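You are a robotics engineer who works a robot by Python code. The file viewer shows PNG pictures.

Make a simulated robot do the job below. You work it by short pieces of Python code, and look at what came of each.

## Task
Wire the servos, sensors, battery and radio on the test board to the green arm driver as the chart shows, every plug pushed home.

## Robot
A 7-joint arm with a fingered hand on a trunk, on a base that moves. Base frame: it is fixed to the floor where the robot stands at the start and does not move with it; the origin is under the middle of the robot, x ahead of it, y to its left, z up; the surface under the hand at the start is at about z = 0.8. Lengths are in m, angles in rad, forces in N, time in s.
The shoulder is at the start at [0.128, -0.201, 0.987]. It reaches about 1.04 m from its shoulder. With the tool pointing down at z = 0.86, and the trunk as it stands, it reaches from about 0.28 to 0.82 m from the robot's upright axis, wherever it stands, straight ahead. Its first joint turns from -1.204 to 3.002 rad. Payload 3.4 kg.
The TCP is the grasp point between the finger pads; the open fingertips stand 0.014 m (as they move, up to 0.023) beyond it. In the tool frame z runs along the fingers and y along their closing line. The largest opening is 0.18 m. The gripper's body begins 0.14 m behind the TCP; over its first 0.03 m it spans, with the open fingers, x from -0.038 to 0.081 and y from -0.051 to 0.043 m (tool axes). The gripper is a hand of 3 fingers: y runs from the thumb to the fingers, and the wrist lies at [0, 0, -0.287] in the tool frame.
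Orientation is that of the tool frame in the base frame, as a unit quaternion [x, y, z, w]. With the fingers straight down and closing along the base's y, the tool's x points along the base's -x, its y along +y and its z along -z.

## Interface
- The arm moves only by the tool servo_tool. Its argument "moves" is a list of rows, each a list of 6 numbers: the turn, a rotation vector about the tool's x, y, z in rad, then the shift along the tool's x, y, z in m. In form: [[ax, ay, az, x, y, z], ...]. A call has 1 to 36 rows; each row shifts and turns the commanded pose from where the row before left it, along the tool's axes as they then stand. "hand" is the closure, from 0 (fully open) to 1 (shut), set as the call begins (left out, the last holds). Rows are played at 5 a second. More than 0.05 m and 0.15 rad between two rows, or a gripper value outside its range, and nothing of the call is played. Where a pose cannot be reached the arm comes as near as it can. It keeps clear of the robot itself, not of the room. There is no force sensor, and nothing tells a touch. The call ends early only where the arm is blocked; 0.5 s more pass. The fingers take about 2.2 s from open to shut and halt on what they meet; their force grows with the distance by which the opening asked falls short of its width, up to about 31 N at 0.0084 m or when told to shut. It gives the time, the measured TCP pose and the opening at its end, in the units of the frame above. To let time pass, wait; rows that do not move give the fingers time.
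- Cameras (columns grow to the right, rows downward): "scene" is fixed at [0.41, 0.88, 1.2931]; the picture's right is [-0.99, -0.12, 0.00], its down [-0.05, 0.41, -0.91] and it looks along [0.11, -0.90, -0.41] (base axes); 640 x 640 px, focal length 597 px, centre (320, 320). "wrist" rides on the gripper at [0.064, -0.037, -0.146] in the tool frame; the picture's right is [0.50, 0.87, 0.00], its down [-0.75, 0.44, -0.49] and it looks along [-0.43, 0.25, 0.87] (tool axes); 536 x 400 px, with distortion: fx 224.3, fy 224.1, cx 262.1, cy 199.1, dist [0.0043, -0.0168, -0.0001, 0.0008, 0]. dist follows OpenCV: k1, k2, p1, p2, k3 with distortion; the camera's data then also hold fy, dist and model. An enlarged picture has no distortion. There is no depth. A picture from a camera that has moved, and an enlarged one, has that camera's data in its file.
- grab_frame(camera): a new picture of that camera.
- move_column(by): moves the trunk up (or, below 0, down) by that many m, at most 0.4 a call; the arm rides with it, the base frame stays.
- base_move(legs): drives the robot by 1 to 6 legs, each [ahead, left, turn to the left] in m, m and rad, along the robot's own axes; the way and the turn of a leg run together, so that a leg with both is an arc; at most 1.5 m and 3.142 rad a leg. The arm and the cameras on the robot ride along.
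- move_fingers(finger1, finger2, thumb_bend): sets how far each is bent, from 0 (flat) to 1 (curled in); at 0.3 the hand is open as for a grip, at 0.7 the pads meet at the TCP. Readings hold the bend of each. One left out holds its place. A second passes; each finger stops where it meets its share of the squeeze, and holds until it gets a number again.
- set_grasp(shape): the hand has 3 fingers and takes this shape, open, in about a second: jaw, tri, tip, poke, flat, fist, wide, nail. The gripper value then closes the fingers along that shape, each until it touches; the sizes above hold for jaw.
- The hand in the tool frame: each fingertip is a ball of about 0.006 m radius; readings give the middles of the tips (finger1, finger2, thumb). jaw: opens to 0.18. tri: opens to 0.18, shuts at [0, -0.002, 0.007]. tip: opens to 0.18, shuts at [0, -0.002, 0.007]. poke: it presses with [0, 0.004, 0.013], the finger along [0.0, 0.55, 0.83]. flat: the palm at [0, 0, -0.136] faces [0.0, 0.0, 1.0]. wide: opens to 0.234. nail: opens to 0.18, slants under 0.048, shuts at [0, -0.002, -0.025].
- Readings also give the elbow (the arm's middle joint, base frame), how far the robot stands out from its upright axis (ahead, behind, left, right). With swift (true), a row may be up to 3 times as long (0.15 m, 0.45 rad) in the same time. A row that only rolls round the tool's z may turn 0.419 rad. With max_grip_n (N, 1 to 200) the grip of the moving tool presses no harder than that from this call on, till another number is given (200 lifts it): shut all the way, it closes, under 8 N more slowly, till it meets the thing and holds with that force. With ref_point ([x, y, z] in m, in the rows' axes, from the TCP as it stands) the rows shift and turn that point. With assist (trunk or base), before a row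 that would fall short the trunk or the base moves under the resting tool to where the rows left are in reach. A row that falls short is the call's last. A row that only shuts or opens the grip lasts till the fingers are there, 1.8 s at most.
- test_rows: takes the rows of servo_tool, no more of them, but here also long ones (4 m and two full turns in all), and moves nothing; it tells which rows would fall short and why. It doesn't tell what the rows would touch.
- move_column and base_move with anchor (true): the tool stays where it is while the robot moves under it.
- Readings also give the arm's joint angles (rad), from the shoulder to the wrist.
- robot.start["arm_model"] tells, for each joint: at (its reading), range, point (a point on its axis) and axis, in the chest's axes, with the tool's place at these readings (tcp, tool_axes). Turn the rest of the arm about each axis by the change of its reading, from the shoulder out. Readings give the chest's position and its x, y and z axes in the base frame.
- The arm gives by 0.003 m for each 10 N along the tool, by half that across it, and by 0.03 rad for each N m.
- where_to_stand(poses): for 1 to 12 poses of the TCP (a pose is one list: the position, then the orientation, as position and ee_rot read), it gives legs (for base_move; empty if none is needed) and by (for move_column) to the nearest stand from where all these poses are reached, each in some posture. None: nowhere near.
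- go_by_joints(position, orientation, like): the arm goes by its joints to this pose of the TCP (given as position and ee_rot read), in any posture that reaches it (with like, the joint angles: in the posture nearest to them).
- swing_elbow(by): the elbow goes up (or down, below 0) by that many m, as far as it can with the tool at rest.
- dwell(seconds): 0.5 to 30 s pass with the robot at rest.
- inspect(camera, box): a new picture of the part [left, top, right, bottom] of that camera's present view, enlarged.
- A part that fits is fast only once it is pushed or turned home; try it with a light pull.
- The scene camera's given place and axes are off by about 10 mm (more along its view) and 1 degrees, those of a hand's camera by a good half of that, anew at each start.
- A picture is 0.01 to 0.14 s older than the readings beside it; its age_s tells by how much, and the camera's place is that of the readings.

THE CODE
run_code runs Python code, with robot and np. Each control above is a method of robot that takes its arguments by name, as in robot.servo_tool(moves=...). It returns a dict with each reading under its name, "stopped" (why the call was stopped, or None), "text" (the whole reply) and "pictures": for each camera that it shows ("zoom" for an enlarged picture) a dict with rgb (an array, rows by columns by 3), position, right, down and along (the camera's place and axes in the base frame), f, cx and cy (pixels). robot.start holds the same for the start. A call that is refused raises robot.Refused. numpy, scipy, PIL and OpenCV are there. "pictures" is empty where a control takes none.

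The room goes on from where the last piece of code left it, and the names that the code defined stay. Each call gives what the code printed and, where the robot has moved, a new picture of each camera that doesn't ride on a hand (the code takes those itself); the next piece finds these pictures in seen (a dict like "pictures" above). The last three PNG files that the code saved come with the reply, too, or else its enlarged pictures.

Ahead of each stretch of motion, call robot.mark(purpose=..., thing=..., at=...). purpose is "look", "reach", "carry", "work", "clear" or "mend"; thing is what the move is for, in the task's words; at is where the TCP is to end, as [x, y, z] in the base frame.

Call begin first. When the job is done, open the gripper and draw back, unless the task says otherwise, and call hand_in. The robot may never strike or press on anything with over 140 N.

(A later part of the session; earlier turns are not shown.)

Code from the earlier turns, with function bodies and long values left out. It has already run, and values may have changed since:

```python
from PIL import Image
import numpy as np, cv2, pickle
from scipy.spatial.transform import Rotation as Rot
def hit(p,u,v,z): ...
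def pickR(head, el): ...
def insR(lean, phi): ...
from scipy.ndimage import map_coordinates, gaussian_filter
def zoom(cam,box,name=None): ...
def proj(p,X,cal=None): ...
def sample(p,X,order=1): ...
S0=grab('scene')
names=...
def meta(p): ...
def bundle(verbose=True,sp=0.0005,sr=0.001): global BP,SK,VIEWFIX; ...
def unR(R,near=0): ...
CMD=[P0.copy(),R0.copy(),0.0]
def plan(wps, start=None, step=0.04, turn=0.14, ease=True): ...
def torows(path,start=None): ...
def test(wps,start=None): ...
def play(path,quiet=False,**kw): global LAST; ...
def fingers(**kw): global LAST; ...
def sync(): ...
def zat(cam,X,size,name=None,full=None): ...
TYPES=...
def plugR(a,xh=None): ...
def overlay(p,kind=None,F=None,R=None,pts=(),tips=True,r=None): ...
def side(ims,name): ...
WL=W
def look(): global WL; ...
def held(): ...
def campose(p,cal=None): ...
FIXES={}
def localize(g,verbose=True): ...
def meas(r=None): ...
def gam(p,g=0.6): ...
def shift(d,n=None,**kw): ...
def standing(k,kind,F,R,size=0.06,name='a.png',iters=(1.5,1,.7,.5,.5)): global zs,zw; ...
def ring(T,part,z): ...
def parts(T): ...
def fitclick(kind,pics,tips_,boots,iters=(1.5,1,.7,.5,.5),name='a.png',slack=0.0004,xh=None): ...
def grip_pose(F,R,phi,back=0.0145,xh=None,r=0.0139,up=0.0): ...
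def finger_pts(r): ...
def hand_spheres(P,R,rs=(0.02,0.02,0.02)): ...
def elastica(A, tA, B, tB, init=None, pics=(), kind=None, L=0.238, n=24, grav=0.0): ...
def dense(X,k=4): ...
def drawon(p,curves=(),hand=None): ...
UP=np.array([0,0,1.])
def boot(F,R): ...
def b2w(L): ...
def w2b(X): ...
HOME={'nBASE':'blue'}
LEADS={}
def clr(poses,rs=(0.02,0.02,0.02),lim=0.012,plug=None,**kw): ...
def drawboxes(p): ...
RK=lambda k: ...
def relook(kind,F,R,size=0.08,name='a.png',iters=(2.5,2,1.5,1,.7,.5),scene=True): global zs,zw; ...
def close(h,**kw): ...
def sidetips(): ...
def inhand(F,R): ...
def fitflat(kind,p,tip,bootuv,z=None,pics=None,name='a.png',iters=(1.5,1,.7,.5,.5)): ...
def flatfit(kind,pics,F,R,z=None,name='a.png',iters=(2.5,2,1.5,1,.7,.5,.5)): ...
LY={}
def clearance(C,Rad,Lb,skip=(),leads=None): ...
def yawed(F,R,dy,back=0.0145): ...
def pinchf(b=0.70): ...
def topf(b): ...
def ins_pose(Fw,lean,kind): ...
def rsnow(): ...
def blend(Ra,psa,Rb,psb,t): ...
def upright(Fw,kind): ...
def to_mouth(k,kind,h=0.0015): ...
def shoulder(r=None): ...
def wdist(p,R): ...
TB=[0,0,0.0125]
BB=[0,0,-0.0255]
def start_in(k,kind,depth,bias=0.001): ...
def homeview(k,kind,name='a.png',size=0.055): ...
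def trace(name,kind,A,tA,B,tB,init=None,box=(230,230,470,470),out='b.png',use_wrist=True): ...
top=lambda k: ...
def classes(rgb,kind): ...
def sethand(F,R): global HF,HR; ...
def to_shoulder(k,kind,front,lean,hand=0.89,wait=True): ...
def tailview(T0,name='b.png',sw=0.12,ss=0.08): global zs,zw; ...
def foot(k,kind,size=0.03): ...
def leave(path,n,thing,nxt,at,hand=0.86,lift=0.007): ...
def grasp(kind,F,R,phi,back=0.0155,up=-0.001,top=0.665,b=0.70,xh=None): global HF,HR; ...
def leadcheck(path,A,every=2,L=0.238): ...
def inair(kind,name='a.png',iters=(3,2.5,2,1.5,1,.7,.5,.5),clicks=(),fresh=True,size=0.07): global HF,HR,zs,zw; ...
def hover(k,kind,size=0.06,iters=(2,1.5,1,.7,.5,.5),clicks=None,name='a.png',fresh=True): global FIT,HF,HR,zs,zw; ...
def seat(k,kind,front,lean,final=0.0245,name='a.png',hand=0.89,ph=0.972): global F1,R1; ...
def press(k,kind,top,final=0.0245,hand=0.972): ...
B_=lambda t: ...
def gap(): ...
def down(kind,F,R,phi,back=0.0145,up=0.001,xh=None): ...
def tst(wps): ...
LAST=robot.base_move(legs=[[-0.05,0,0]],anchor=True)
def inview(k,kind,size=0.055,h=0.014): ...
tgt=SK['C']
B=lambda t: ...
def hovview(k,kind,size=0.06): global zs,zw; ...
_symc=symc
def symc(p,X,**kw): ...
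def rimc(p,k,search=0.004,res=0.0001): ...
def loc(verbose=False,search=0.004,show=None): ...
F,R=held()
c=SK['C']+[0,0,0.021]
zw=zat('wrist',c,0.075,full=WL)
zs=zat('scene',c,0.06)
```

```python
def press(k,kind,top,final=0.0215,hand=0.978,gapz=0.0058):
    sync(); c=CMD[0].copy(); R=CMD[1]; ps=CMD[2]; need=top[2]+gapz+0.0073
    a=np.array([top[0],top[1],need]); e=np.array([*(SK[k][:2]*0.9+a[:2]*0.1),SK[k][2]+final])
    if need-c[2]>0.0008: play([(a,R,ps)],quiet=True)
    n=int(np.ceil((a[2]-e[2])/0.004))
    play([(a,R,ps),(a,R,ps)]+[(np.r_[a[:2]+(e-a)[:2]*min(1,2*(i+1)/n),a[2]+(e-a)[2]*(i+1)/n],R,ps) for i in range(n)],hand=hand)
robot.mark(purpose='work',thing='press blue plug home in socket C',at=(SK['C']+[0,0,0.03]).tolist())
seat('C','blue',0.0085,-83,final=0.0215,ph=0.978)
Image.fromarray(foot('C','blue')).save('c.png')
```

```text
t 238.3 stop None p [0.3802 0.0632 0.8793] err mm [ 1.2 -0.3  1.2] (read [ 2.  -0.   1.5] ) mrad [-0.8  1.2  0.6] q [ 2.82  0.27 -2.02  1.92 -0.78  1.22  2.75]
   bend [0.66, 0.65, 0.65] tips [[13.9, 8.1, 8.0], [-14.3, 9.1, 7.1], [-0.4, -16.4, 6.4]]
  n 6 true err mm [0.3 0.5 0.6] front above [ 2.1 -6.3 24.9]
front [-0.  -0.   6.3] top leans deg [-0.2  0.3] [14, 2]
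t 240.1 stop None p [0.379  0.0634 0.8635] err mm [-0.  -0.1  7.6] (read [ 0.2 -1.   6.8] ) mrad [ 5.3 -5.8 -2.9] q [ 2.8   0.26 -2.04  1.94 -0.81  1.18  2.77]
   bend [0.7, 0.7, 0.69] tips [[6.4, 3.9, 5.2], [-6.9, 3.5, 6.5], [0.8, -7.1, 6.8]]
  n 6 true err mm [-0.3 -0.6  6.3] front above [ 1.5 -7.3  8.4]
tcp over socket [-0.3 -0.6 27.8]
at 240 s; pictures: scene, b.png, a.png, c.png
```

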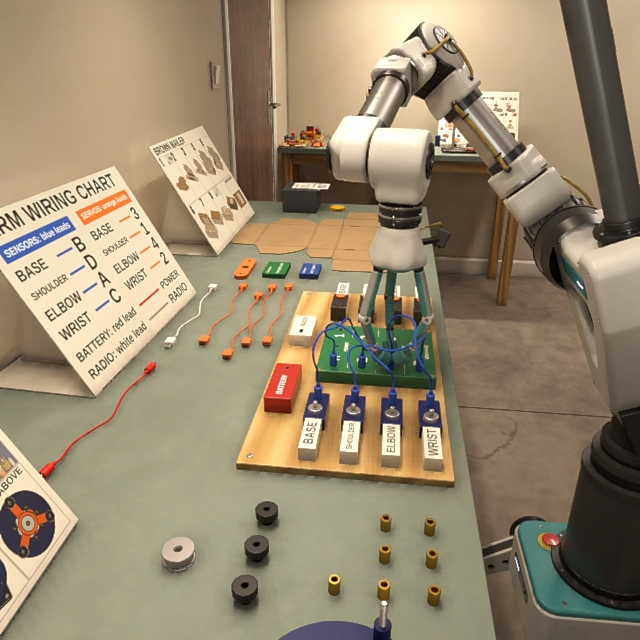

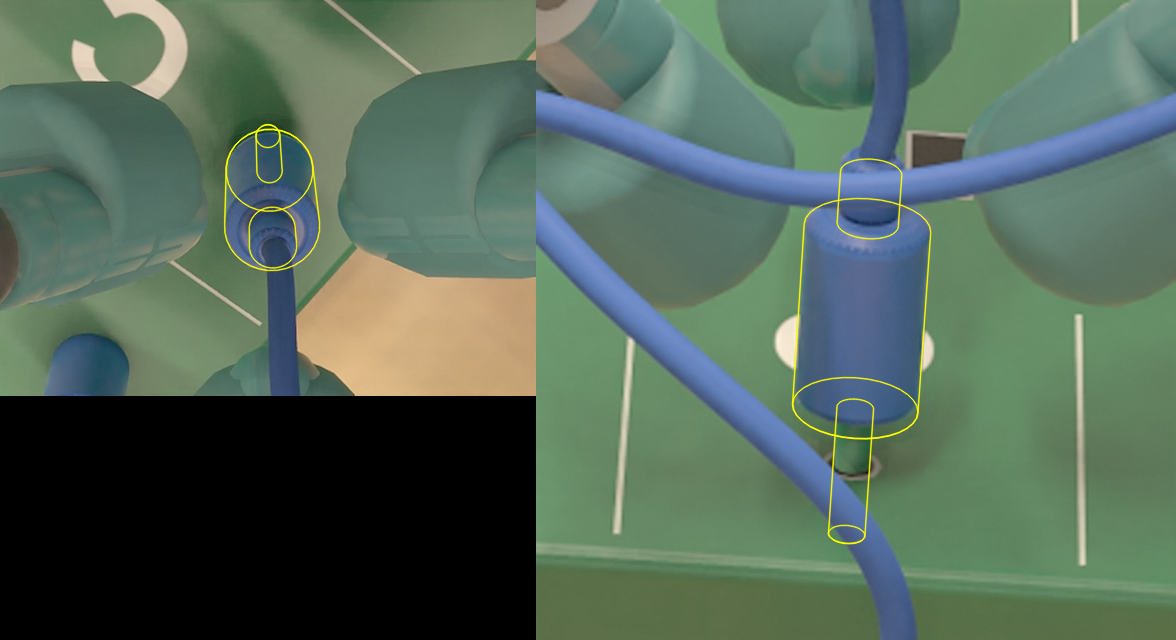

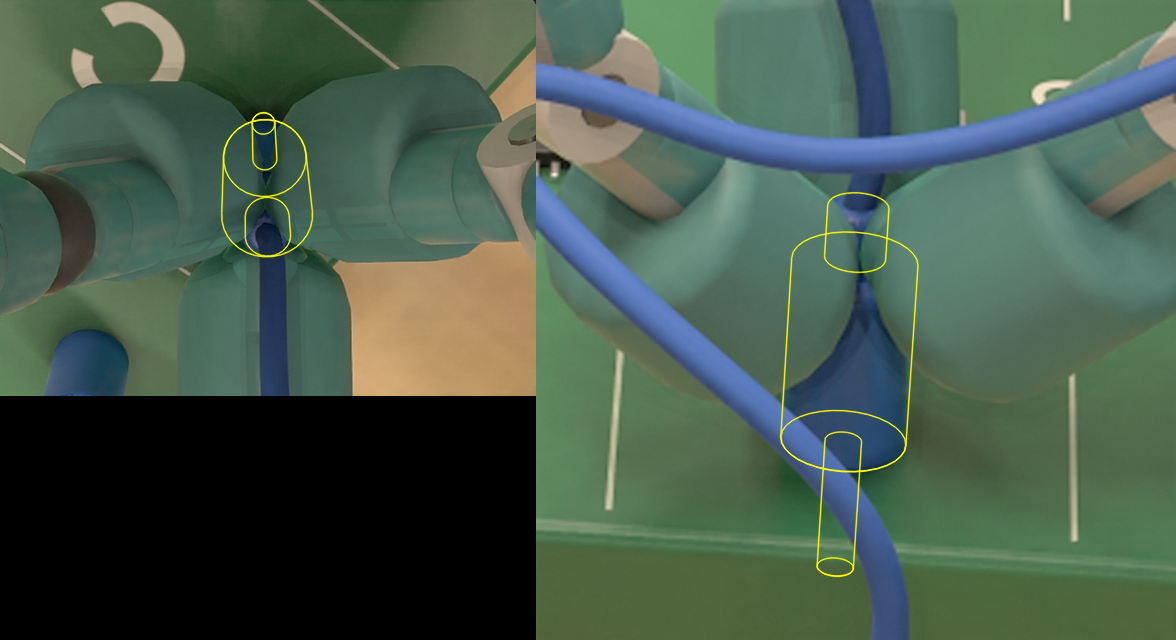

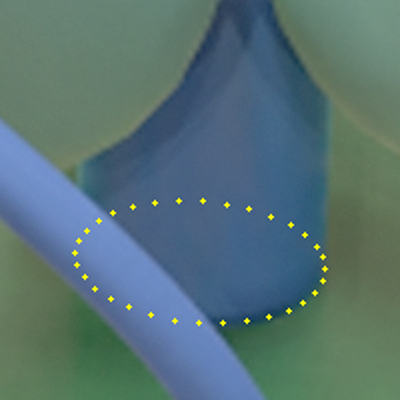

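```python
a=zoom('scene',[140,240,320,380],'a.png'); b=zoom('scene',[290,240,450,350],'b.png'); Image.fromarray(WL['rgb']).resize((1072,800),Image.BICUBIC).save('c.png')
```

```text
at 240 s; pictures: a.png, b.png, c.png
```

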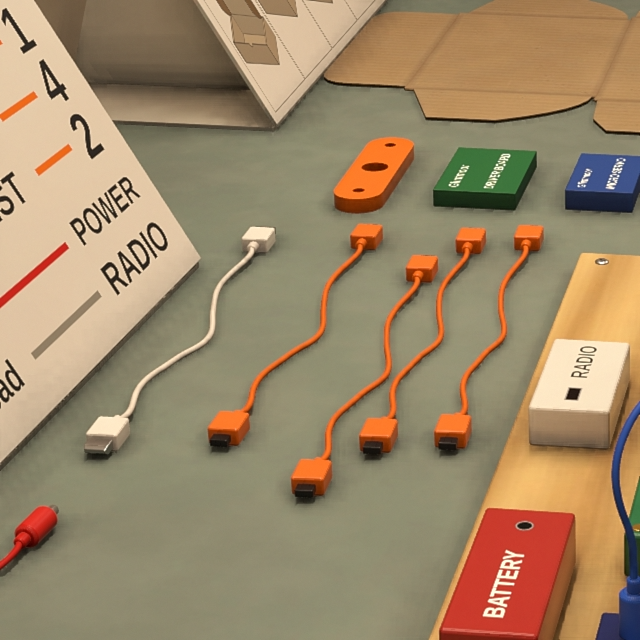

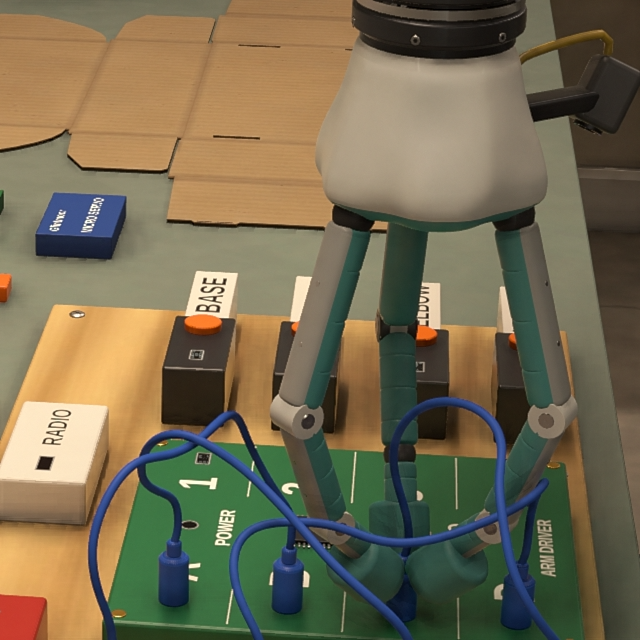

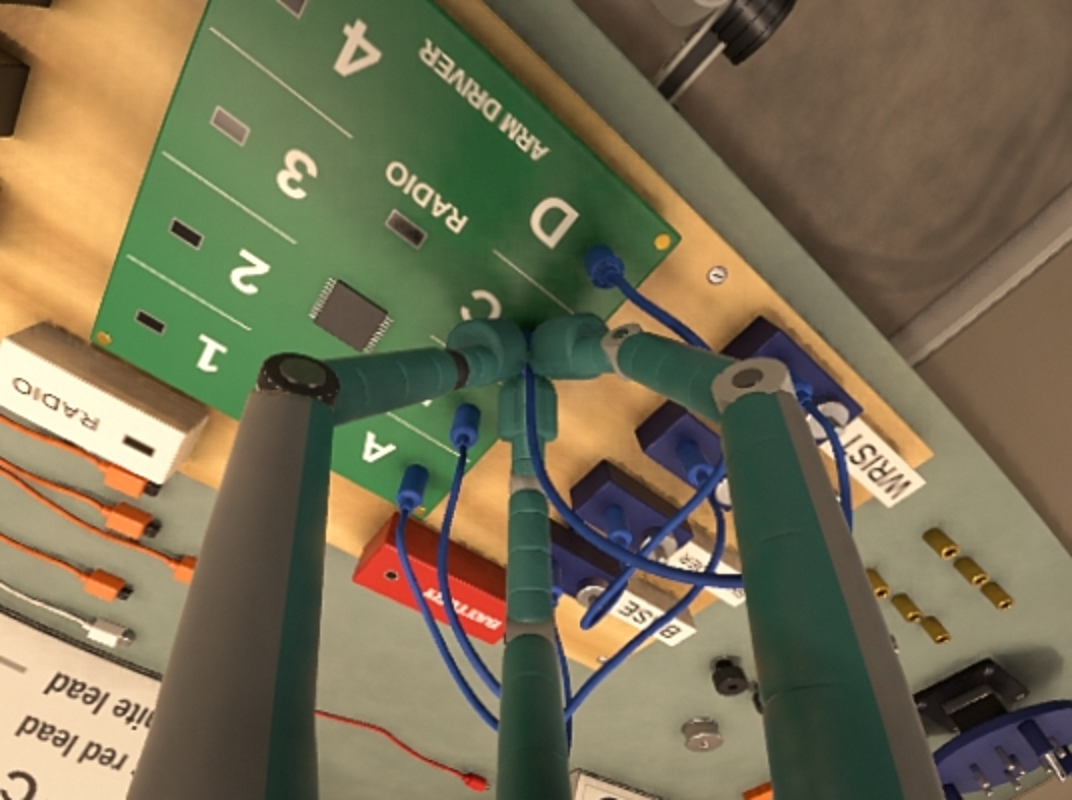

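```python
import re
def base_now(): return np.array(LAST['robot x, y, heading'])
def virt(p,R,b):
    b0=np.array([-0.051,0,-0.002]); Q=Rot.from_rotvec([0,0,b0[2]-b[2]]).as_matrix(); return Q@(p-[b[0],b[1],0])+[b0[0],b0[1],0],Q@R,np.degrees(b0[2]-b[2])
def reach(p,R,ps,b):
    p2,R2,dp=virt(p,R,b); ps=ps+dp
    wps=[(np.array([0.5,0.05,1.0]),insR(ps-90,0),ps),(p2+[0,0,0.05],R2,ps),(p2,R2,ps)]
    path=plan(wps[:2],step=0.15,turn=0.45,ease=False)+[(p2,R2,np.radians(ps))]
    t=robot.test_rows(moves=torows(path))['text'].split('\n')[0]
    if 'every row' in t: return '.'
    rows=re.findall(r'\d+',t.split('(')[0]); return 'X' if str(len(path)) in rows else 'o'
def vins(k,lean,phi=46):
    R=insR(lean+np.degrees(BP[2]),phi); return SK[k]+[0,0,0.019]-R@np.array([0,0.005,0.010]),R,lean+90
def vpick(x,y,head,el=45):
    R=pickR(head,el); return np.array([x,y,0.807])-R@np.array([0,0.005,0.010]),R,(head+90)
P180={k:vins(k,180) for k in ['sBASE','sSH','sEL','sWR','1','2','3','4','RADIO','radio']}
PK={'o1n':vpick(0.594,-0.07,90,50),'o4n':vpick(0.707,-0.062,90),'wn':vpick(0.7655,-0.05,90),'tE':vpick(0.72,-0.05,0,62),'tSE':vpick(0.63,-0.31,-60,62),'tS':vpick(0.42,-0.35,-75,62)}
print(list(P180),list(PK))
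for b in [(-0.05,-0.3,0),(-0.08,-0.25,0),(-0.1,-0.2,0),(-0.1,-0.3,0),(-0.05,-0.3,0.3),(-0.08,-0.2,0.3),(0,-0.35,0.5),(-0.05,-0.2,0.5),(-0.15,-0.1,0.0)]:
    print(b,''.join(reach(*v,b) for v in P180.values()),''.join(reach(*v,b) for v in PK.values()))
P0={k:vins(k,0) for k in P180}; print('lean 0',''.join(reach(*v,(-0.05,0,0)) for v in P0.values()),''.join(reach(*v,(-0.05,0,0)) for v in PK.values()))
```

```text
['sBASE', 'sSH', 'sEL', 'sWR', '1', '2', '3', '4', 'RADIO', 'radio'] ['o1n', 'o4n', 'wn', 'tE', 'tSE', 'tS']
(-0.05, -0.3, 0) ...X...XX. ......
(-0.08, -0.25, 0) ...X...... ..o...
(-0.1, -0.2, 0) ...X...... ..o...
(-0.1, -0.3, 0) ........X. ..X...
(-0.05, -0.3, 0.3) ...X...... ......
(-0.08, -0.2, 0.3) ..XX...... ......
(0, -0.35, 0.5) ...X...... .....X
(-0.05, -0.2, 0.5) XXXX...X.. .....o
(-0.15, -0.1, 0.0) ...X...... ..X...
lean 0 .........o ......
at 240 s; pictures: scene
```

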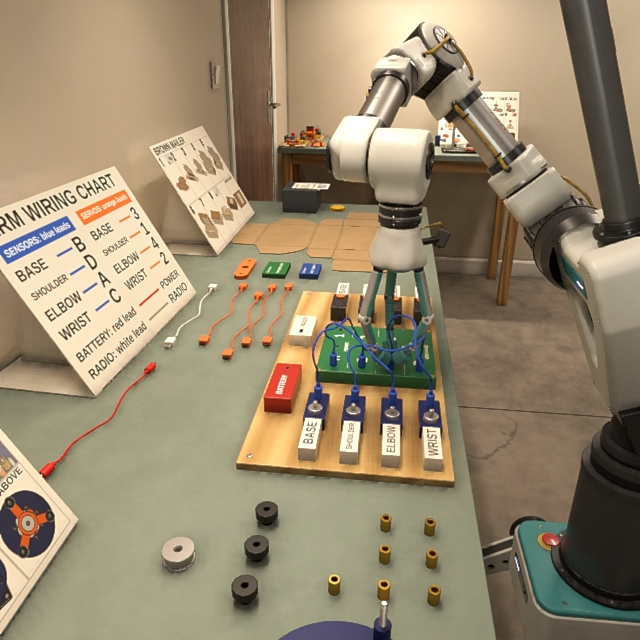

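```python
sel=[P180[k] for k in ('sEL','sWR','4','RADIO')]+[PK[k] for k in ('o4n','wn','tE','tS')]
for h in (0,0.2,0.4):
    for bx in (-0.07,-0.1,-0.13,-0.16):
        print(h,bx,'  '.join(''.join(reach(*v,(bx,by,h)) for v in sel) for by in (-0.2,-0.25,-0.3,-0.35)))
```

```text
0 -0.07 .XX.....  .X......  .X.X.o..  ..XX.XX.
0 -0.1 .X...o..  .X...X..  ...X.X..  ..XX.XX.
0 -0.13 .....X..  .....X..  ...XoXX.  ..XXXXX.
0 -0.16 ....oX..  ....XXo.  ....XXX.  ...XXXX.
0.2 -0.07 .XX.....  .X......  .X......  ........
0.2 -0.1 .X......  ........  ........  .....o..
0.2 -0.13 ........  .....o..  .....X..  .....X..
0.2 -0.16 .....X..  .....X..  .....X..  ....oXX.
0.4 -0.07 XXX.....  .X......  ........  ........
0.4 -0.1 XX......  ........  ........  ........
0.4 -0.13 XX......  ........  ........  ........
0.4 -0.16 .X......  ........  .....X..  .....X..
at 240 s; pictures: scene
```

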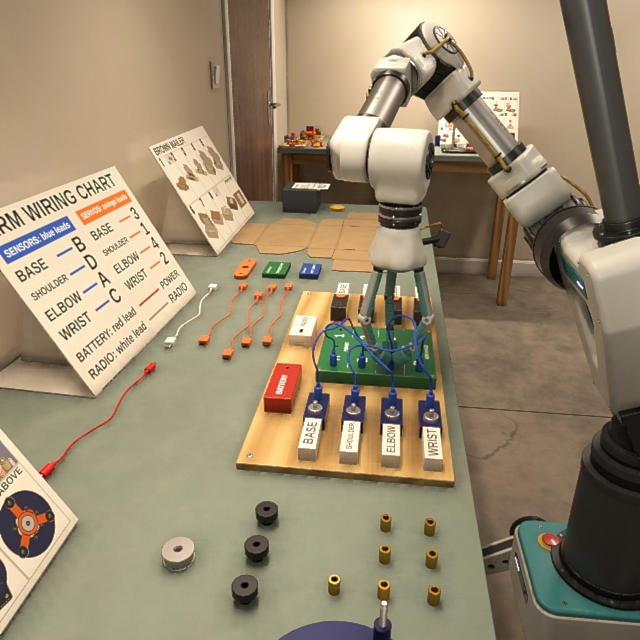

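```python
T0=hit(S0,48,469,0.8065); T1=hit(S0,151,368,0.8065); print(T0,T1)
zs1=zat('scene',T1,0.06); tailview(T0,'b.png',sw=0.1,ss=0.06); Image.fromarray(zs1['rgb']).save('a.png')
Image.fromarray(zoom('scene',[0,330,240,570])['rgb']).save('c.png')
```

```text
[0.8024 0.3154 0.8065] [0.7657 0.0544 0.8065]
at 240 s; pictures: b.png, a.png, c.png
```

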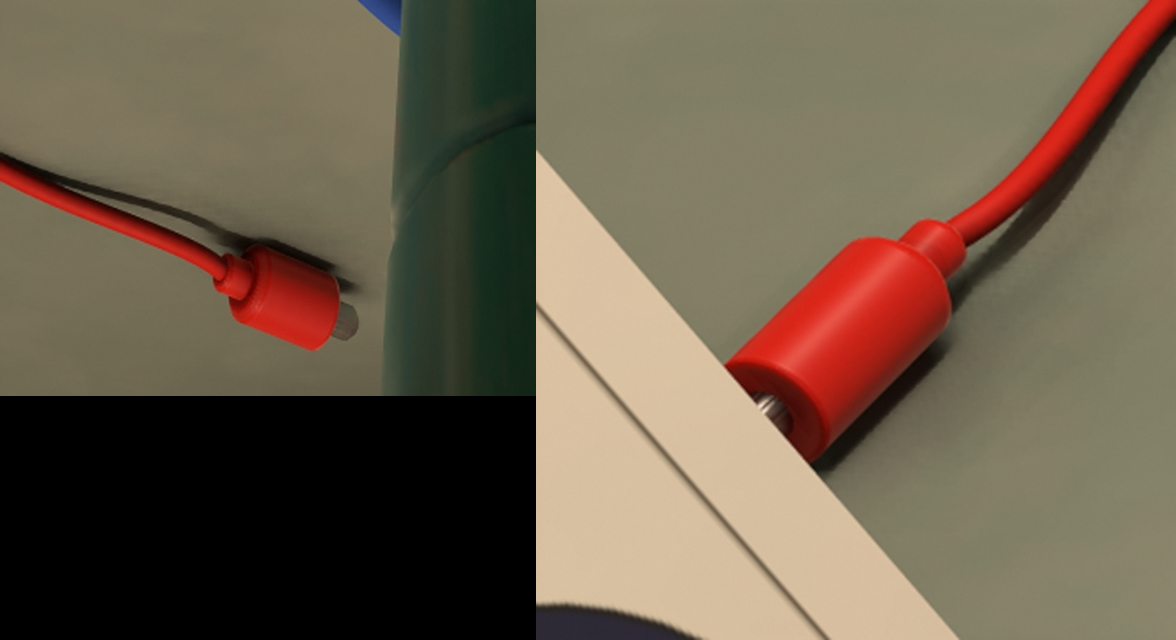

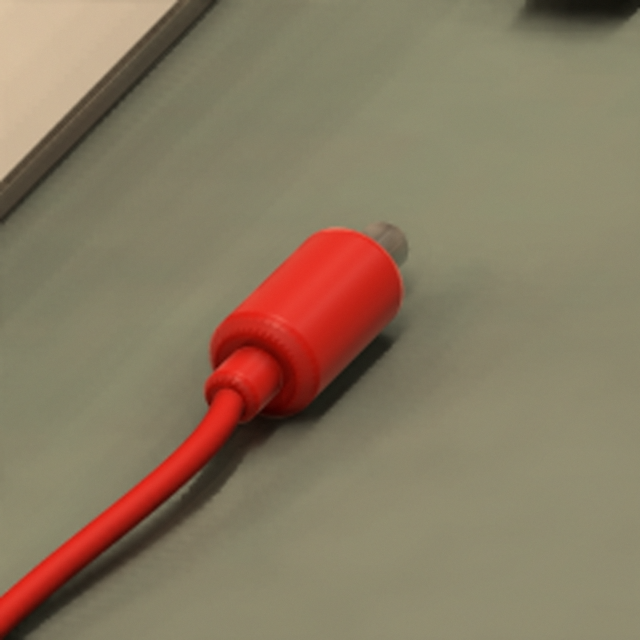

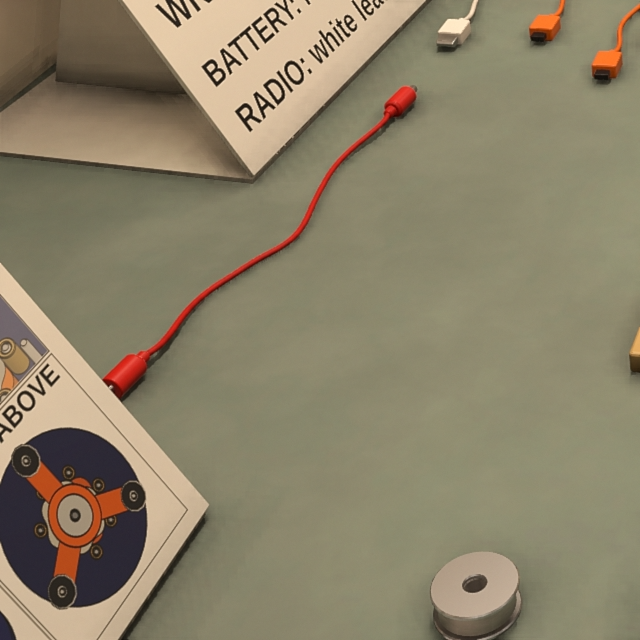

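```python
Fr,Rr_=fitclick('red',[zw,zs],[(343,321),None],[(222,272),(404,240)])
Fr,Rr_=flatfit('red',[zw,zs],Fr,plugR([Rr_[0,2],Rr_[1,2],0]),iters=(1.5,1,.7,.5))
Fn,Rn_=flatfit('red',[zs1],hit(zs1,358,275,0.8065),plugR([-0.05,-1,0]),name='b.png')
pG,RG=grip_pose(Fr,Rr_,43,back=0.0145,r=0.0145); psG=np.degrees(unR(RG,np.pi)[1]); print(pG,psG,clr([(pG,RG)],lim=0.03))
for bx in (-0.01,0.01,0.03):
    b=(bx,0,0); print(bx,reach(pG,RG,psG,b),[reach(*vins('batt',l),b) for l in (200,215,230,245)],[reach(*vins('POWER',l),b) for l in (-90,-70,160,180)])
```

```text
F [0.8057 0.3284 0.8054] head 78.6 pitch down 2.1 x [-0.9801  0.1983 -0.0029] off [-0. -0.  0.] [43, 33]
F [0.8042 0.3288 0.8067] head 82.4 off [-0.2  0.9 -1.2] [30, 50]
F [0.7655 0.0478 0.8068] head -95.0 off [ 0.   0.  -0.1] [57]
[0.8023 0.3142 0.8168] 172.39621116781515 {'table': (-1.5, 'f0.0', 0)}
-0.01 . ['.', '.', '.', '.'] ['.', '.', '.', '.']
0.01 . ['.', '.', '.', '.'] ['.', '.', '.', '.']
0.03 . ['.', '.', '.', '.'] ['.', '.', '.', 'X']
at 240 s; pictures: scene, a.png, b.png
```

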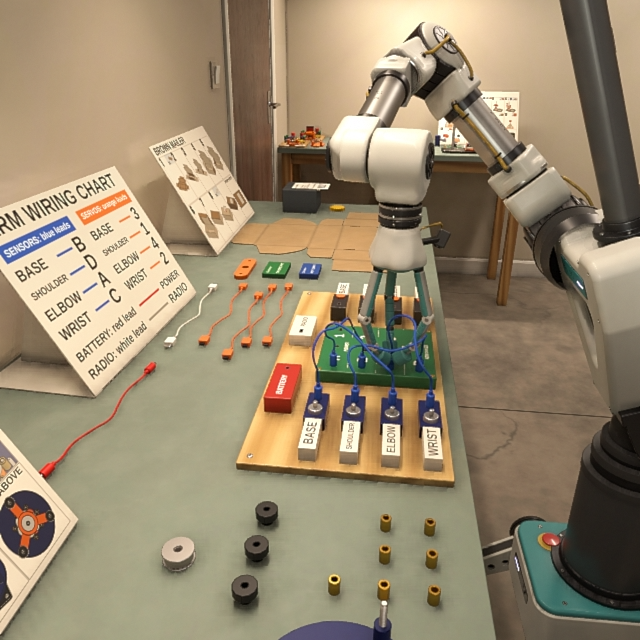

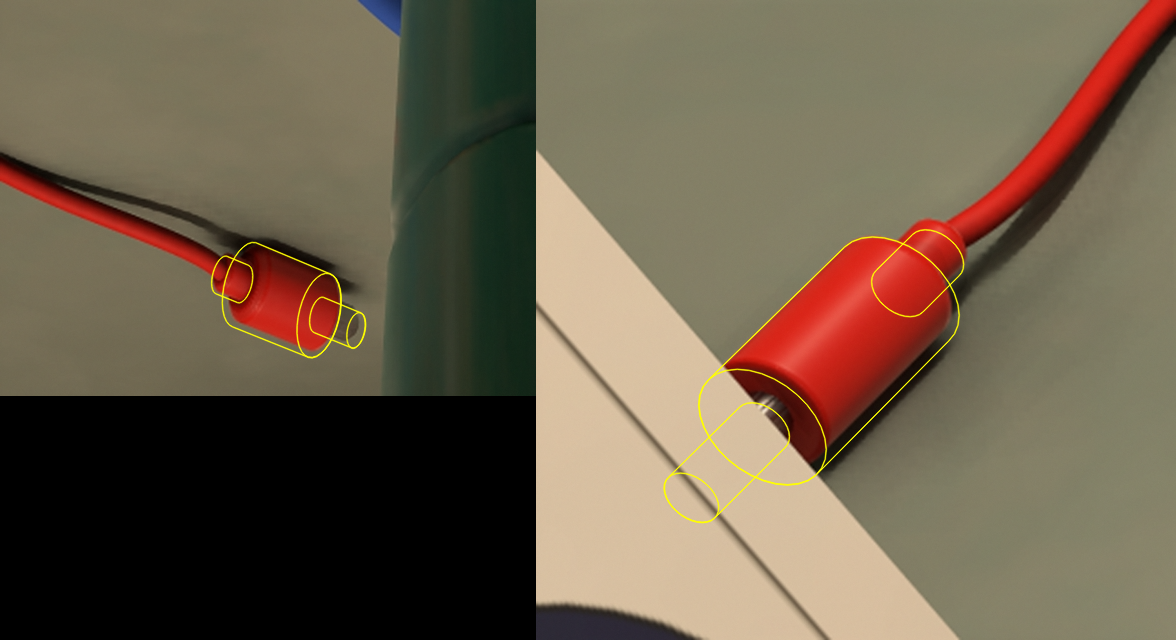

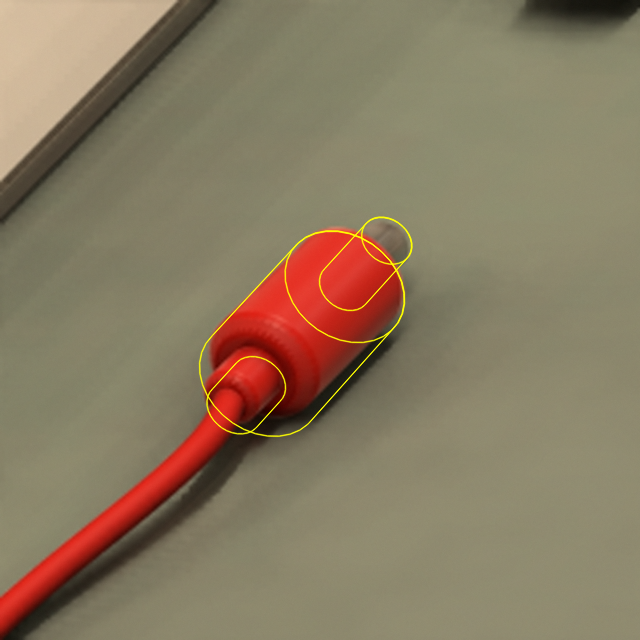

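```python
TYPES['red'].update(w=0.012,t=0.012)
Fr,Rr_=flatfit('red',[zw,zs],Fr,plugR([0.15,1,0]),iters=(1.5,1,.7,.5),name=None)
Fn,Rn_=flatfit('red',[zs1],Fn,Rn_,name=None); LY['rn']=('red',Fn,Rn_)
LEADS['b4']=elastica(top('nWR'),UP,top('C'),UP)
pG,RG=grip_pose(Fr,Rr_,43,back=0.0145,r=0.0139); psG=np.degrees(unR(RG,np.pi)[1]); tgt=SK['batt']
c=meas()[0]; B=lambda t:blend(CMD[1],CMD[2],RG,np.radians(psG),t)
wps=[(c+[0.002,-0.012,0.035],CMD[1]),(np.array([0.41,0.005,0.94]),*B(0.06)),(np.array([0.50,0.005,0.96]),*B(0.3))]
path=plan(wps,start=(c+[0,0,0.006],CMD[1],CMD[2]),turn=0.145); r=test(wps); print(len(path),r); print(clr(path[1:],rs=(0.019,0.019,0.019),lim=0.015))
nxt=(pG,RG,psG)
```

```text
F [0.8041 0.3296 0.8063] head 82.2 off [ 0.   0.1 -0.2] [59, 78]
F [0.7659 0.0445 0.8063] head -96.8 off [ 0.  -0.  -0.1] [92]
9 (3, 'every row is in reach')
{}
at 240 s; pictures: scene
```

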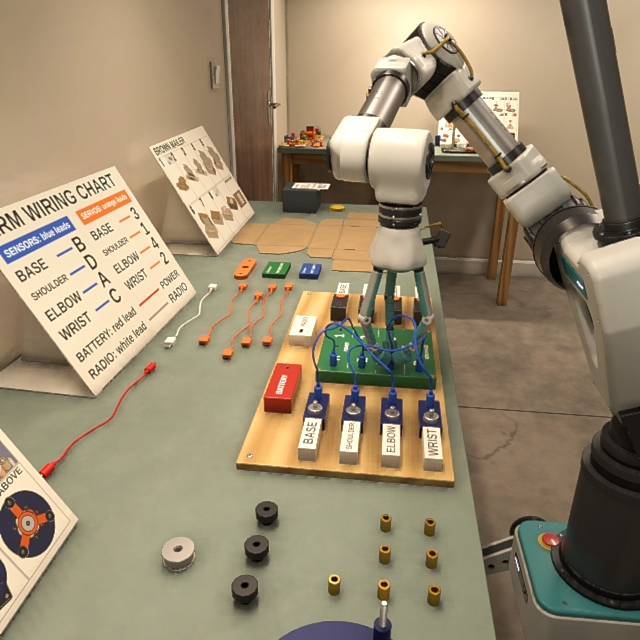

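```python
robot.mark(purpose='clear',thing='blue plug in socket C',at=path[-1][0].tolist())
play([(CMD[0]+[0,0,0.011],CMD[1],CMD[2])]+path,hand=0.865)
robot.mark(purpose='reach',thing='plug of the red battery lead',at=pG.tolist())
LAST=robot.base_move(legs=[[0.055,0,0]]); look(); sync(); print(LAST['robot x, y, heading']); loc(True); sync()
B=lambda t:blend(CMD[1],CMD[2],RG,np.radians(psG),t)
wps=[(np.array([0.66,0.12,0.945]),*B(0.42)),(np.array([0.78,0.275,0.875]),*B(0.9)),(pG+[0,0,0.02],RG,psG)]
path=plan(wps,turn=0.145); r=test(wps+[(pG,RG)]); print(len(path),r,clr(path,lim=0.03))
Image.fromarray(np.hstack([foot(k,'blue') for k in ('C','D','B')])).save('c.png')
if 'every row' in r[1]:
    play(path); loc(); Fr,Rr_=relook('red',Fr,Rr_,iters=(4,3,2.5,2,1.5,1,.7,.5))
```

```text
t 242.6 stop None p [0.5003 0.0043 0.9592] err mm [ 0.3 -0.7 -0.8] (read [-0.1 -0.9 -0.4] ) mrad [-2.  -2.4  2.3] q [ 2.53  0.59 -1.71  1.68 -0.99  1.48  1.68]
   bend [0.65, 0.65, 0.65] tips [[16.4, 9.2, 7.0], [-16.5, 9.4, 6.6], [-0.4, -17.7, 6.7]]
[0.0039, 0.0017, -0.003]
{'sWR': (np.float64(0.0), np.float64(0.0), np.float64(11.3)), '1': (np.float64(1.0), np.float64(0.43), np.float64(0.0)), '2': (np.float64(1.0), np.float64(0.55), np.float64(0.0)), '3': (np.float64(0.99), np.float64(0.68), np.float64(0.1)), '4': (np.float64(1.0), np.float64(0.82), np.float64(0.0)), 'POWER': (np.float64(0.99), np.float64(0.54), np.float64(0.0)), 'RADIO': (np.float64(0.98), np.float64(0.66), np.float64(0.1)), 'batt': (np.float64(-0.12), np.float64(-0.02), np.float64(5.2))}
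fix [ 0.4 -0.  -0.9 -0.1  0.9 -2.2] {'1': 0.04, '2': 0.09, '3': 0.01, '4': 0.08, 'POWER': 0.07, 'RADIO': 0.07, 'radio': 0.07}
  n 7 true err mm [-0.6 -0.6  0.6] front above [ 25.1 -81.  101.4]
16 (6, 'every row is in reach') {'table': (17.8, 'f0.0', 15)}
t 247.6 stop None p [0.8038 0.3141 0.8372] err mm [ 1.7 -0.8  1. ] (read [ 2.5 -0.2 -0.6] ) mrad [-5.7  3.3 -1.6] q [ 1.91 -0.1  -1.38  0.59 -1.15  1.07 -0.89]
   bend [0.65, 0.65, 0.65] tips [[16.4, 9.2, 7.0], [-16.5, 9.4, 6.6], [-0.4, -17.7, 6.7]]
no landmarks
  n 0 true err mm [ 1.7 -0.8  1. ] front above [269.7 247.1  -9.5]
F [0.8033 0.3291 0.8058] moved [-0.8 -0.5 -0.4] head 82.4 pitch down 0.2 x [-0.9911  0.1328 -0.0005] off [0.9 0.5 0.1] [55, 68]
at 248 s; pictures: scene, c.png, a.png
```

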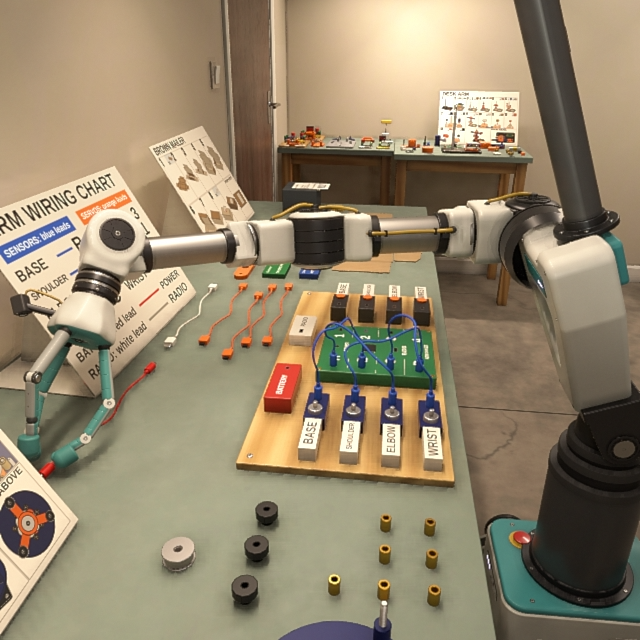

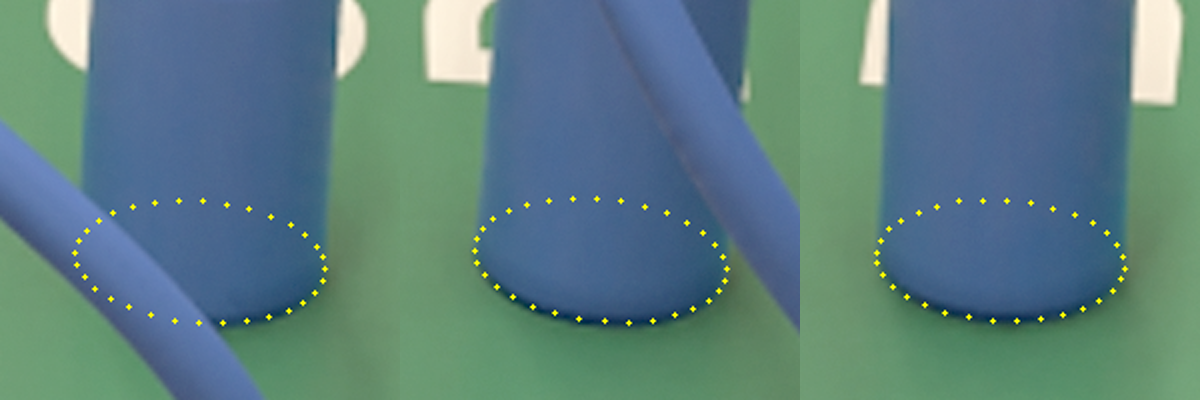

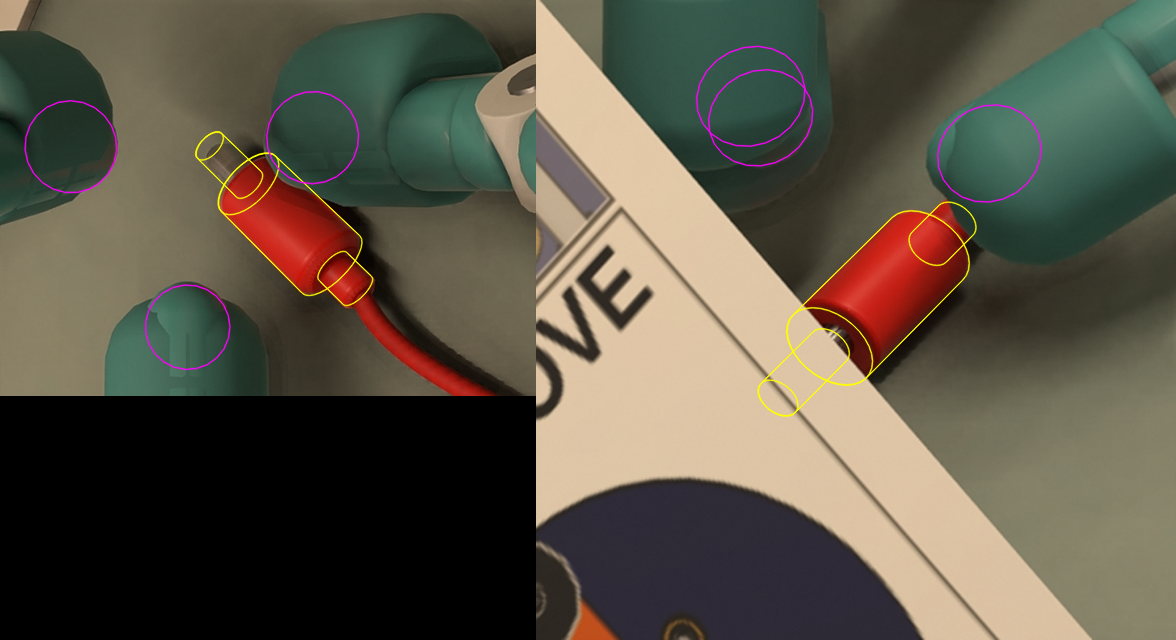

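```python
Rr_=plugR([Rr_[0,2],Rr_[1,2],0])
F3,R3=down('red',Fr,Rr_,43,back=0.0152,up=0.001)
```

```text
t 248.8 stop None p [0.8008 0.314  0.8173] err mm [-0.4  0.3  0.6] (read [1.7 0.2 2.7] ) mrad [ 5.5 -3.1  0.8] q [ 1.87 -0.09 -1.39  0.62 -1.16  1.03 -0.9 ]
   bend [0.65, 0.65, 0.65] tips [[16.1, 7.8, 5.9], [-16.9, 8.3, 6.8], [-0.4, -17.7, 6.7]]
no landmarks
  n 0 true err mm [-0.4  0.3  0.6] front above [266.7 247.1 -29.1]
F [0.8027 0.3292 0.8061] moved [-0.6  0.   0.3] head 82.4 pitch down -0.1 x [-0.9912  0.1326  0.    ] off [1.2 0.7 0.2] [57, 46]
to go mm [-0.2 -0.3 -0.3] tips z [0.8076 0.8065 0.8258]
at 249 s; pictures: scene, a.png
```

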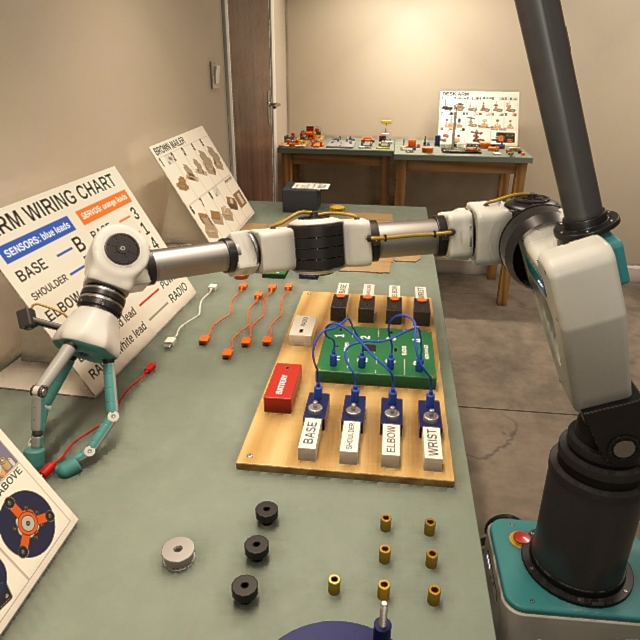

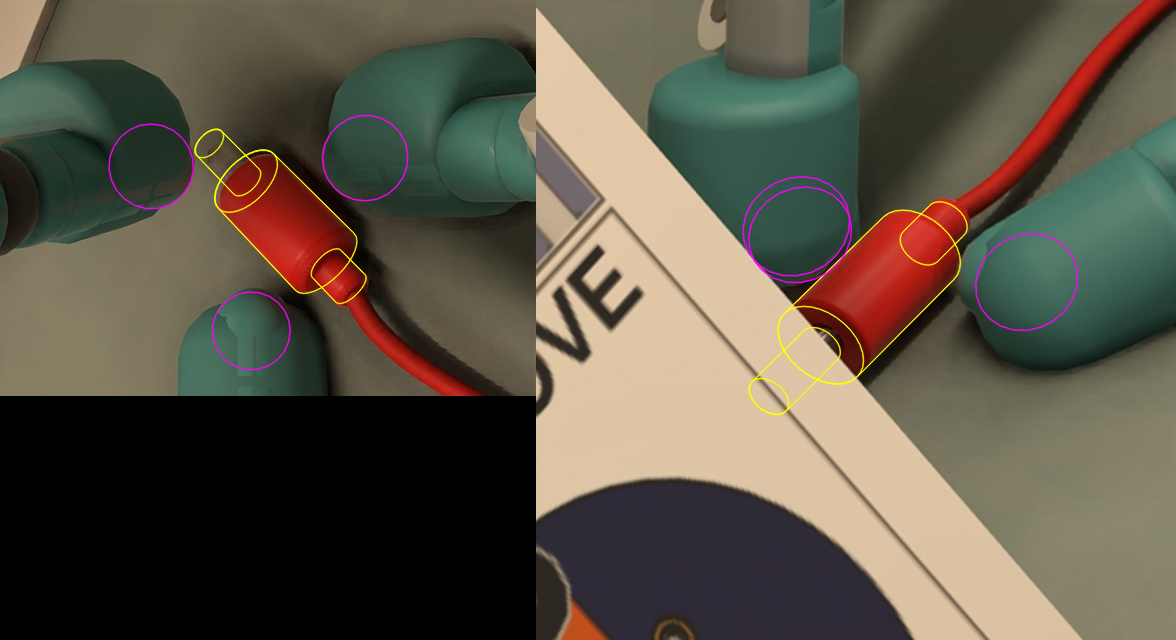

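```python
fingers(finger1=.7,finger2=.7,thumb_bend=.658); loc(); F3,R3=relook('red',F3+0.002*Rr_[:,2],Rr_); HF,HR=inhand(F3,R3); print(gap())
pI,RI=ins_pose(tgt+[0,0,0.015],228,'red'); c=CMD[0].copy()
wps=[(c+[-0.004,-0.006,0.03],CMD[1]),(np.array([0.735,0.255,0.895]),pickR(102,43),192),(np.array([0.635,0.185,0.915]),pickR(145,58),235),(np.array([0.565,0.12,0.915]),pickR(200,88),290),(pI+[0.002,0.002,0.02],RI,318)]
path=plan(wps,step=0.03); print(len(path),test(wps+[(pI-[0,0,0.012],RI)]),clr(path[2:]+[(pI-[0,0,0.011],RI)],rs=rsnow(),plug='red',lim=0.02))
```

```text
t 249.7 stop None p [0.8012 0.3144 0.8172] err mm [-0.   0.8  0.5] (read [2.1 0.6 2.7] ) mrad [ 6.9 -3.   0.8] q [ 1.87 -0.09 -1.39  0.62 -1.16  1.04 -0.91]
   bend [0.67, 0.67, 0.65] tips [[11.1, 4.8, 9.8], [-10.1, 4.6, 9.5], [-0.4, -17.7, 6.7]]
no landmarks
  n 0 true err mm [-0.   0.8  0.5] front above [267.1 247.6 -29.1]
F [0.8042 0.332  0.8061] moved [ 1.2  0.9 -0. ] head 81.0 pitch down 0.5 x [-0.9878  0.1556  0.0006] off [1.1 0.6 0.2] [49, 16]
phi 42.1 skew 1.4 pinch side/up/back [ 0.2  1.  13.9] x axis [-1.   -0.02  0.02]
0.02120306581605594
26 (9, 'every row is in reach') {'lead b1': (-6.7, 'f0.2', 24), 'board': (19.7, 'tip', 24), 'driver': (7.1, 'f2.1', 24), 'battery': (-2.8, 'tip', 24), 'lead b3': (14.1, 'f0.2', 24)}
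at 250 s; pictures: scene, a.png
```

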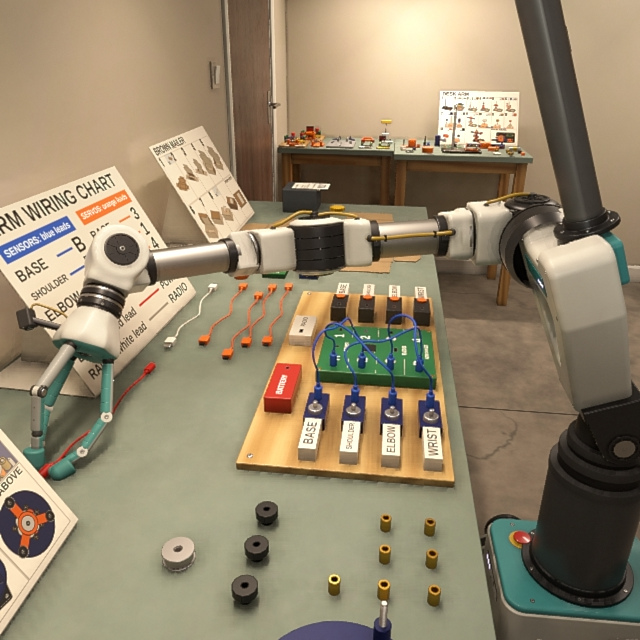

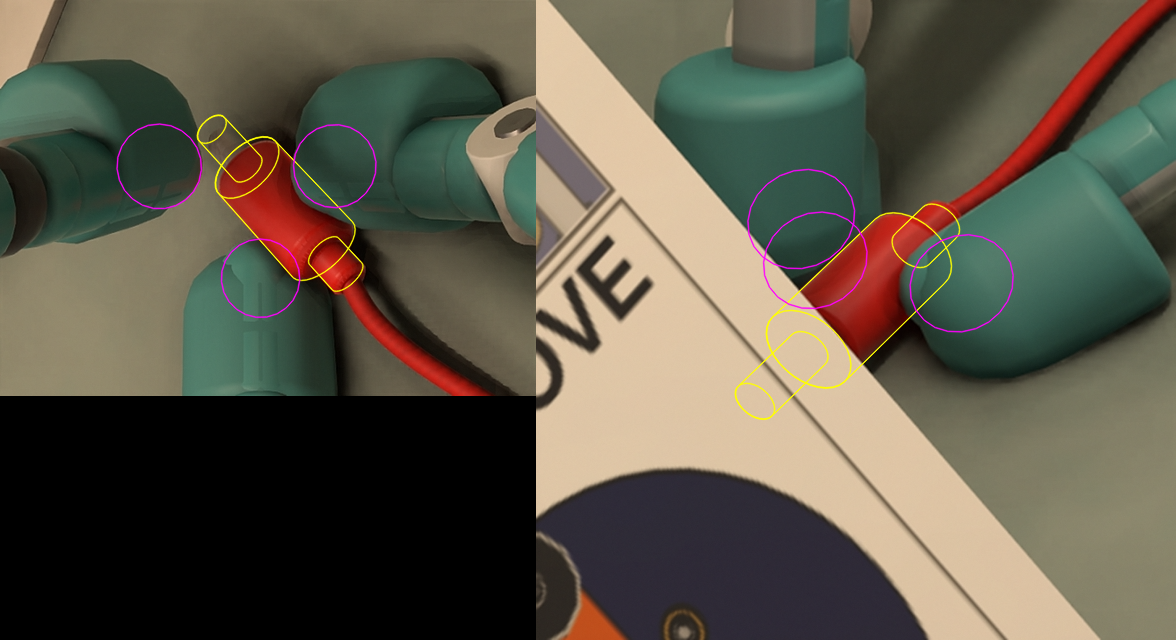

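```python
pI,RI=ins_pose(tgt+[0,0,0.015],240,'red')
wps=[(c+[-0.004,-0.006,0.03],CMD[1]),(np.array([0.735,0.255,0.895]),pickR(102,43),192),(np.array([0.64,0.185,0.915]),pickR(148,56),238),(np.array([0.575,0.12,0.915]),pickR(208,86),298),(pI+[0.003,0.002,0.018],RI,330)]
path=plan(wps,step=0.03); r=test(wps+[(pI-[0,0,0.012],RI)]); print(len(path),r,clr(path[2:]+[(pI-[0,0,0.011],RI)],rs=rsnow(),plug='red',lim=0.02))
def airview(kind,size=0.065):
    global zw,zs
    loc(); F,R=held(); c=F-0.004*R[:,2]; zw=zat('wrist',c,size*1.15,full=WL); zs=zat('scene',c,size)
    side([overlay(gam(p,0.7),kind,F,R,tips=False) for p in (zw,zs)],'a.png'); print('gap',round(gap()*1e3,1))
if 'every row' in r[1]:
    robot.mark(purpose='carry',thing='red lead plug to the battery',at=pI.tolist())
    play(path[:4])
    if gap()>0.0172: play(path[4:]); airview('red')
```

```text
27 (9, 'every row is in reach') {'lead b1': (2.2, 'f0.2', 25), 'board': (19.7, 'tip', 25), 'driver': (11.5, 'f2.1', 25), 'battery': (-2.8, 'tip', 25), 'lead b3': (12.8, 'f0.2', 25)}
t 251.2 stop None p [0.7525 0.2692 0.8861] err mm [-0.3  0.2 -1.4] (read [1.1 0.8 0.6] ) mrad [ 7.3 -3.3  1.9] q [ 1.94  0.   -1.32  0.71 -1.08  1.28 -1.03]
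   bend [0.66, 0.67, 0.65] tips [[12.8, 7.6, 10.5], [-8.7, 5.7, 12.5], [-0.4, -17.7, 6.7]]
t 256.4 stop None p [0.5331 0.0797 0.8873] err mm [-0.2  1.4 -2. ] (read [-0.8  0.5 -2.7] ) mrad [ 5.1 -1.6 -0.8] q [ 2.06  0.72 -1.3   2.19 -1.65  1.15 -2.66]
   bend [0.66, 0.67, 0.65] tips [[12.8, 7.6, 10.5], [-7.6, 5.7, 12.7], [-0.4, -17.7, 6.7]]
  n 2 true err mm [-0.8  0.8 -3. ] front above [ 2.2  2.9 30.1]
gap 20.6
at 256 s; pictures: scene, a.png
```

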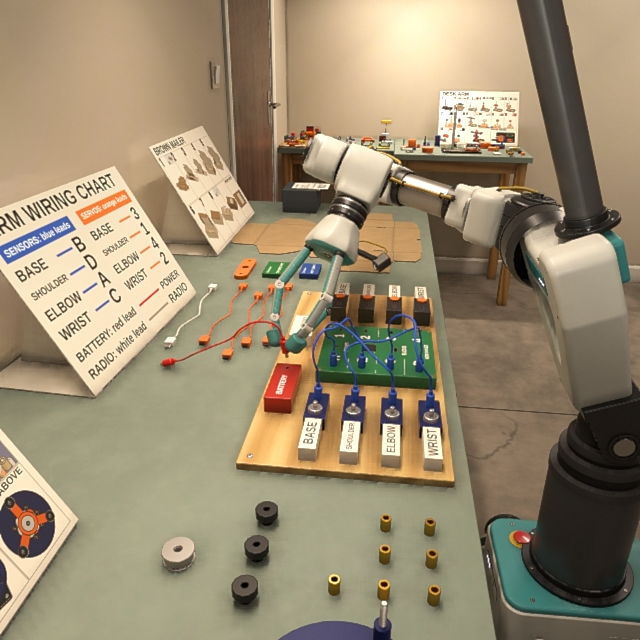

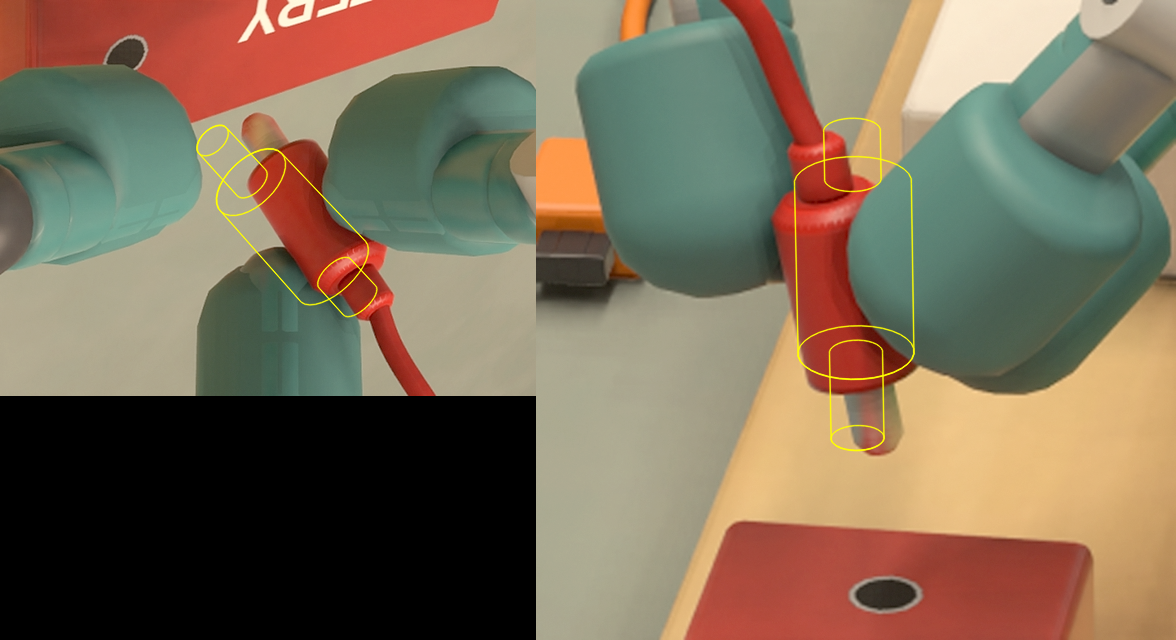

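```python
TR=[0,0,0.00725]
inair('red',fresh=False,iters=(1,.7,.5,.5),clicks=[('s',TR,(340,430)),('s',BB,(280,145)),('w',TR,(261,131)),('w',BB,(376,308))])
sync()
for ln in (225,232,240):
    pI,RI=ins_pose(tgt+[0,0,0.015],ln,'red'); print(ln,np.degrees(unR(RI,CMD[2])[1]).round(),(-RI[:,2]).round(2),tst([(pI,RI),(pI-[0,0,0.012],RI)]),clr([(pI-[0,0,0.011],RI)],rs=rsnow(),lim=0.015))
```

```text
[-0.1 -0.  -0.2] [49, 61]
phi 44.7 skew 12.2 pinch side/up/back [ 0.5  2.5 12.7] x axis [-0.98 -0.15  0.15]
225 320.0 [-0.61 -0.39  0.69] every row is in reach {'driver': (3.8, 'f2.1', 0), 'battery': (-0.3, 'f2.0', 0), 'lead b1': (3.5, 'f0.2', 0), 'lead b3': (-5.6, 'f0.2', 0)}
232 327.0 [-0.56 -0.46  0.69] every row is in reach {'driver': (5.2, 'f2.1', 0), 'battery': (0.8, 'f2.0', 0), 'lead b1': (-2.2, 'f0.2', 0), 'lead b3': (-3.2, 'f0.2', 0)}
240 335.0 [-0.49 -0.53  0.69] every row is in reach {'driver': (9.7, 'f2.1', 0), 'battery': (1.9, 'f2.0', 0), 'lead b1': (-8.2, 'f0.2', 0), 'lead b3': (-2.5, 'f0.2', 0)}
at 256 s; pictures: scene, a.png
```

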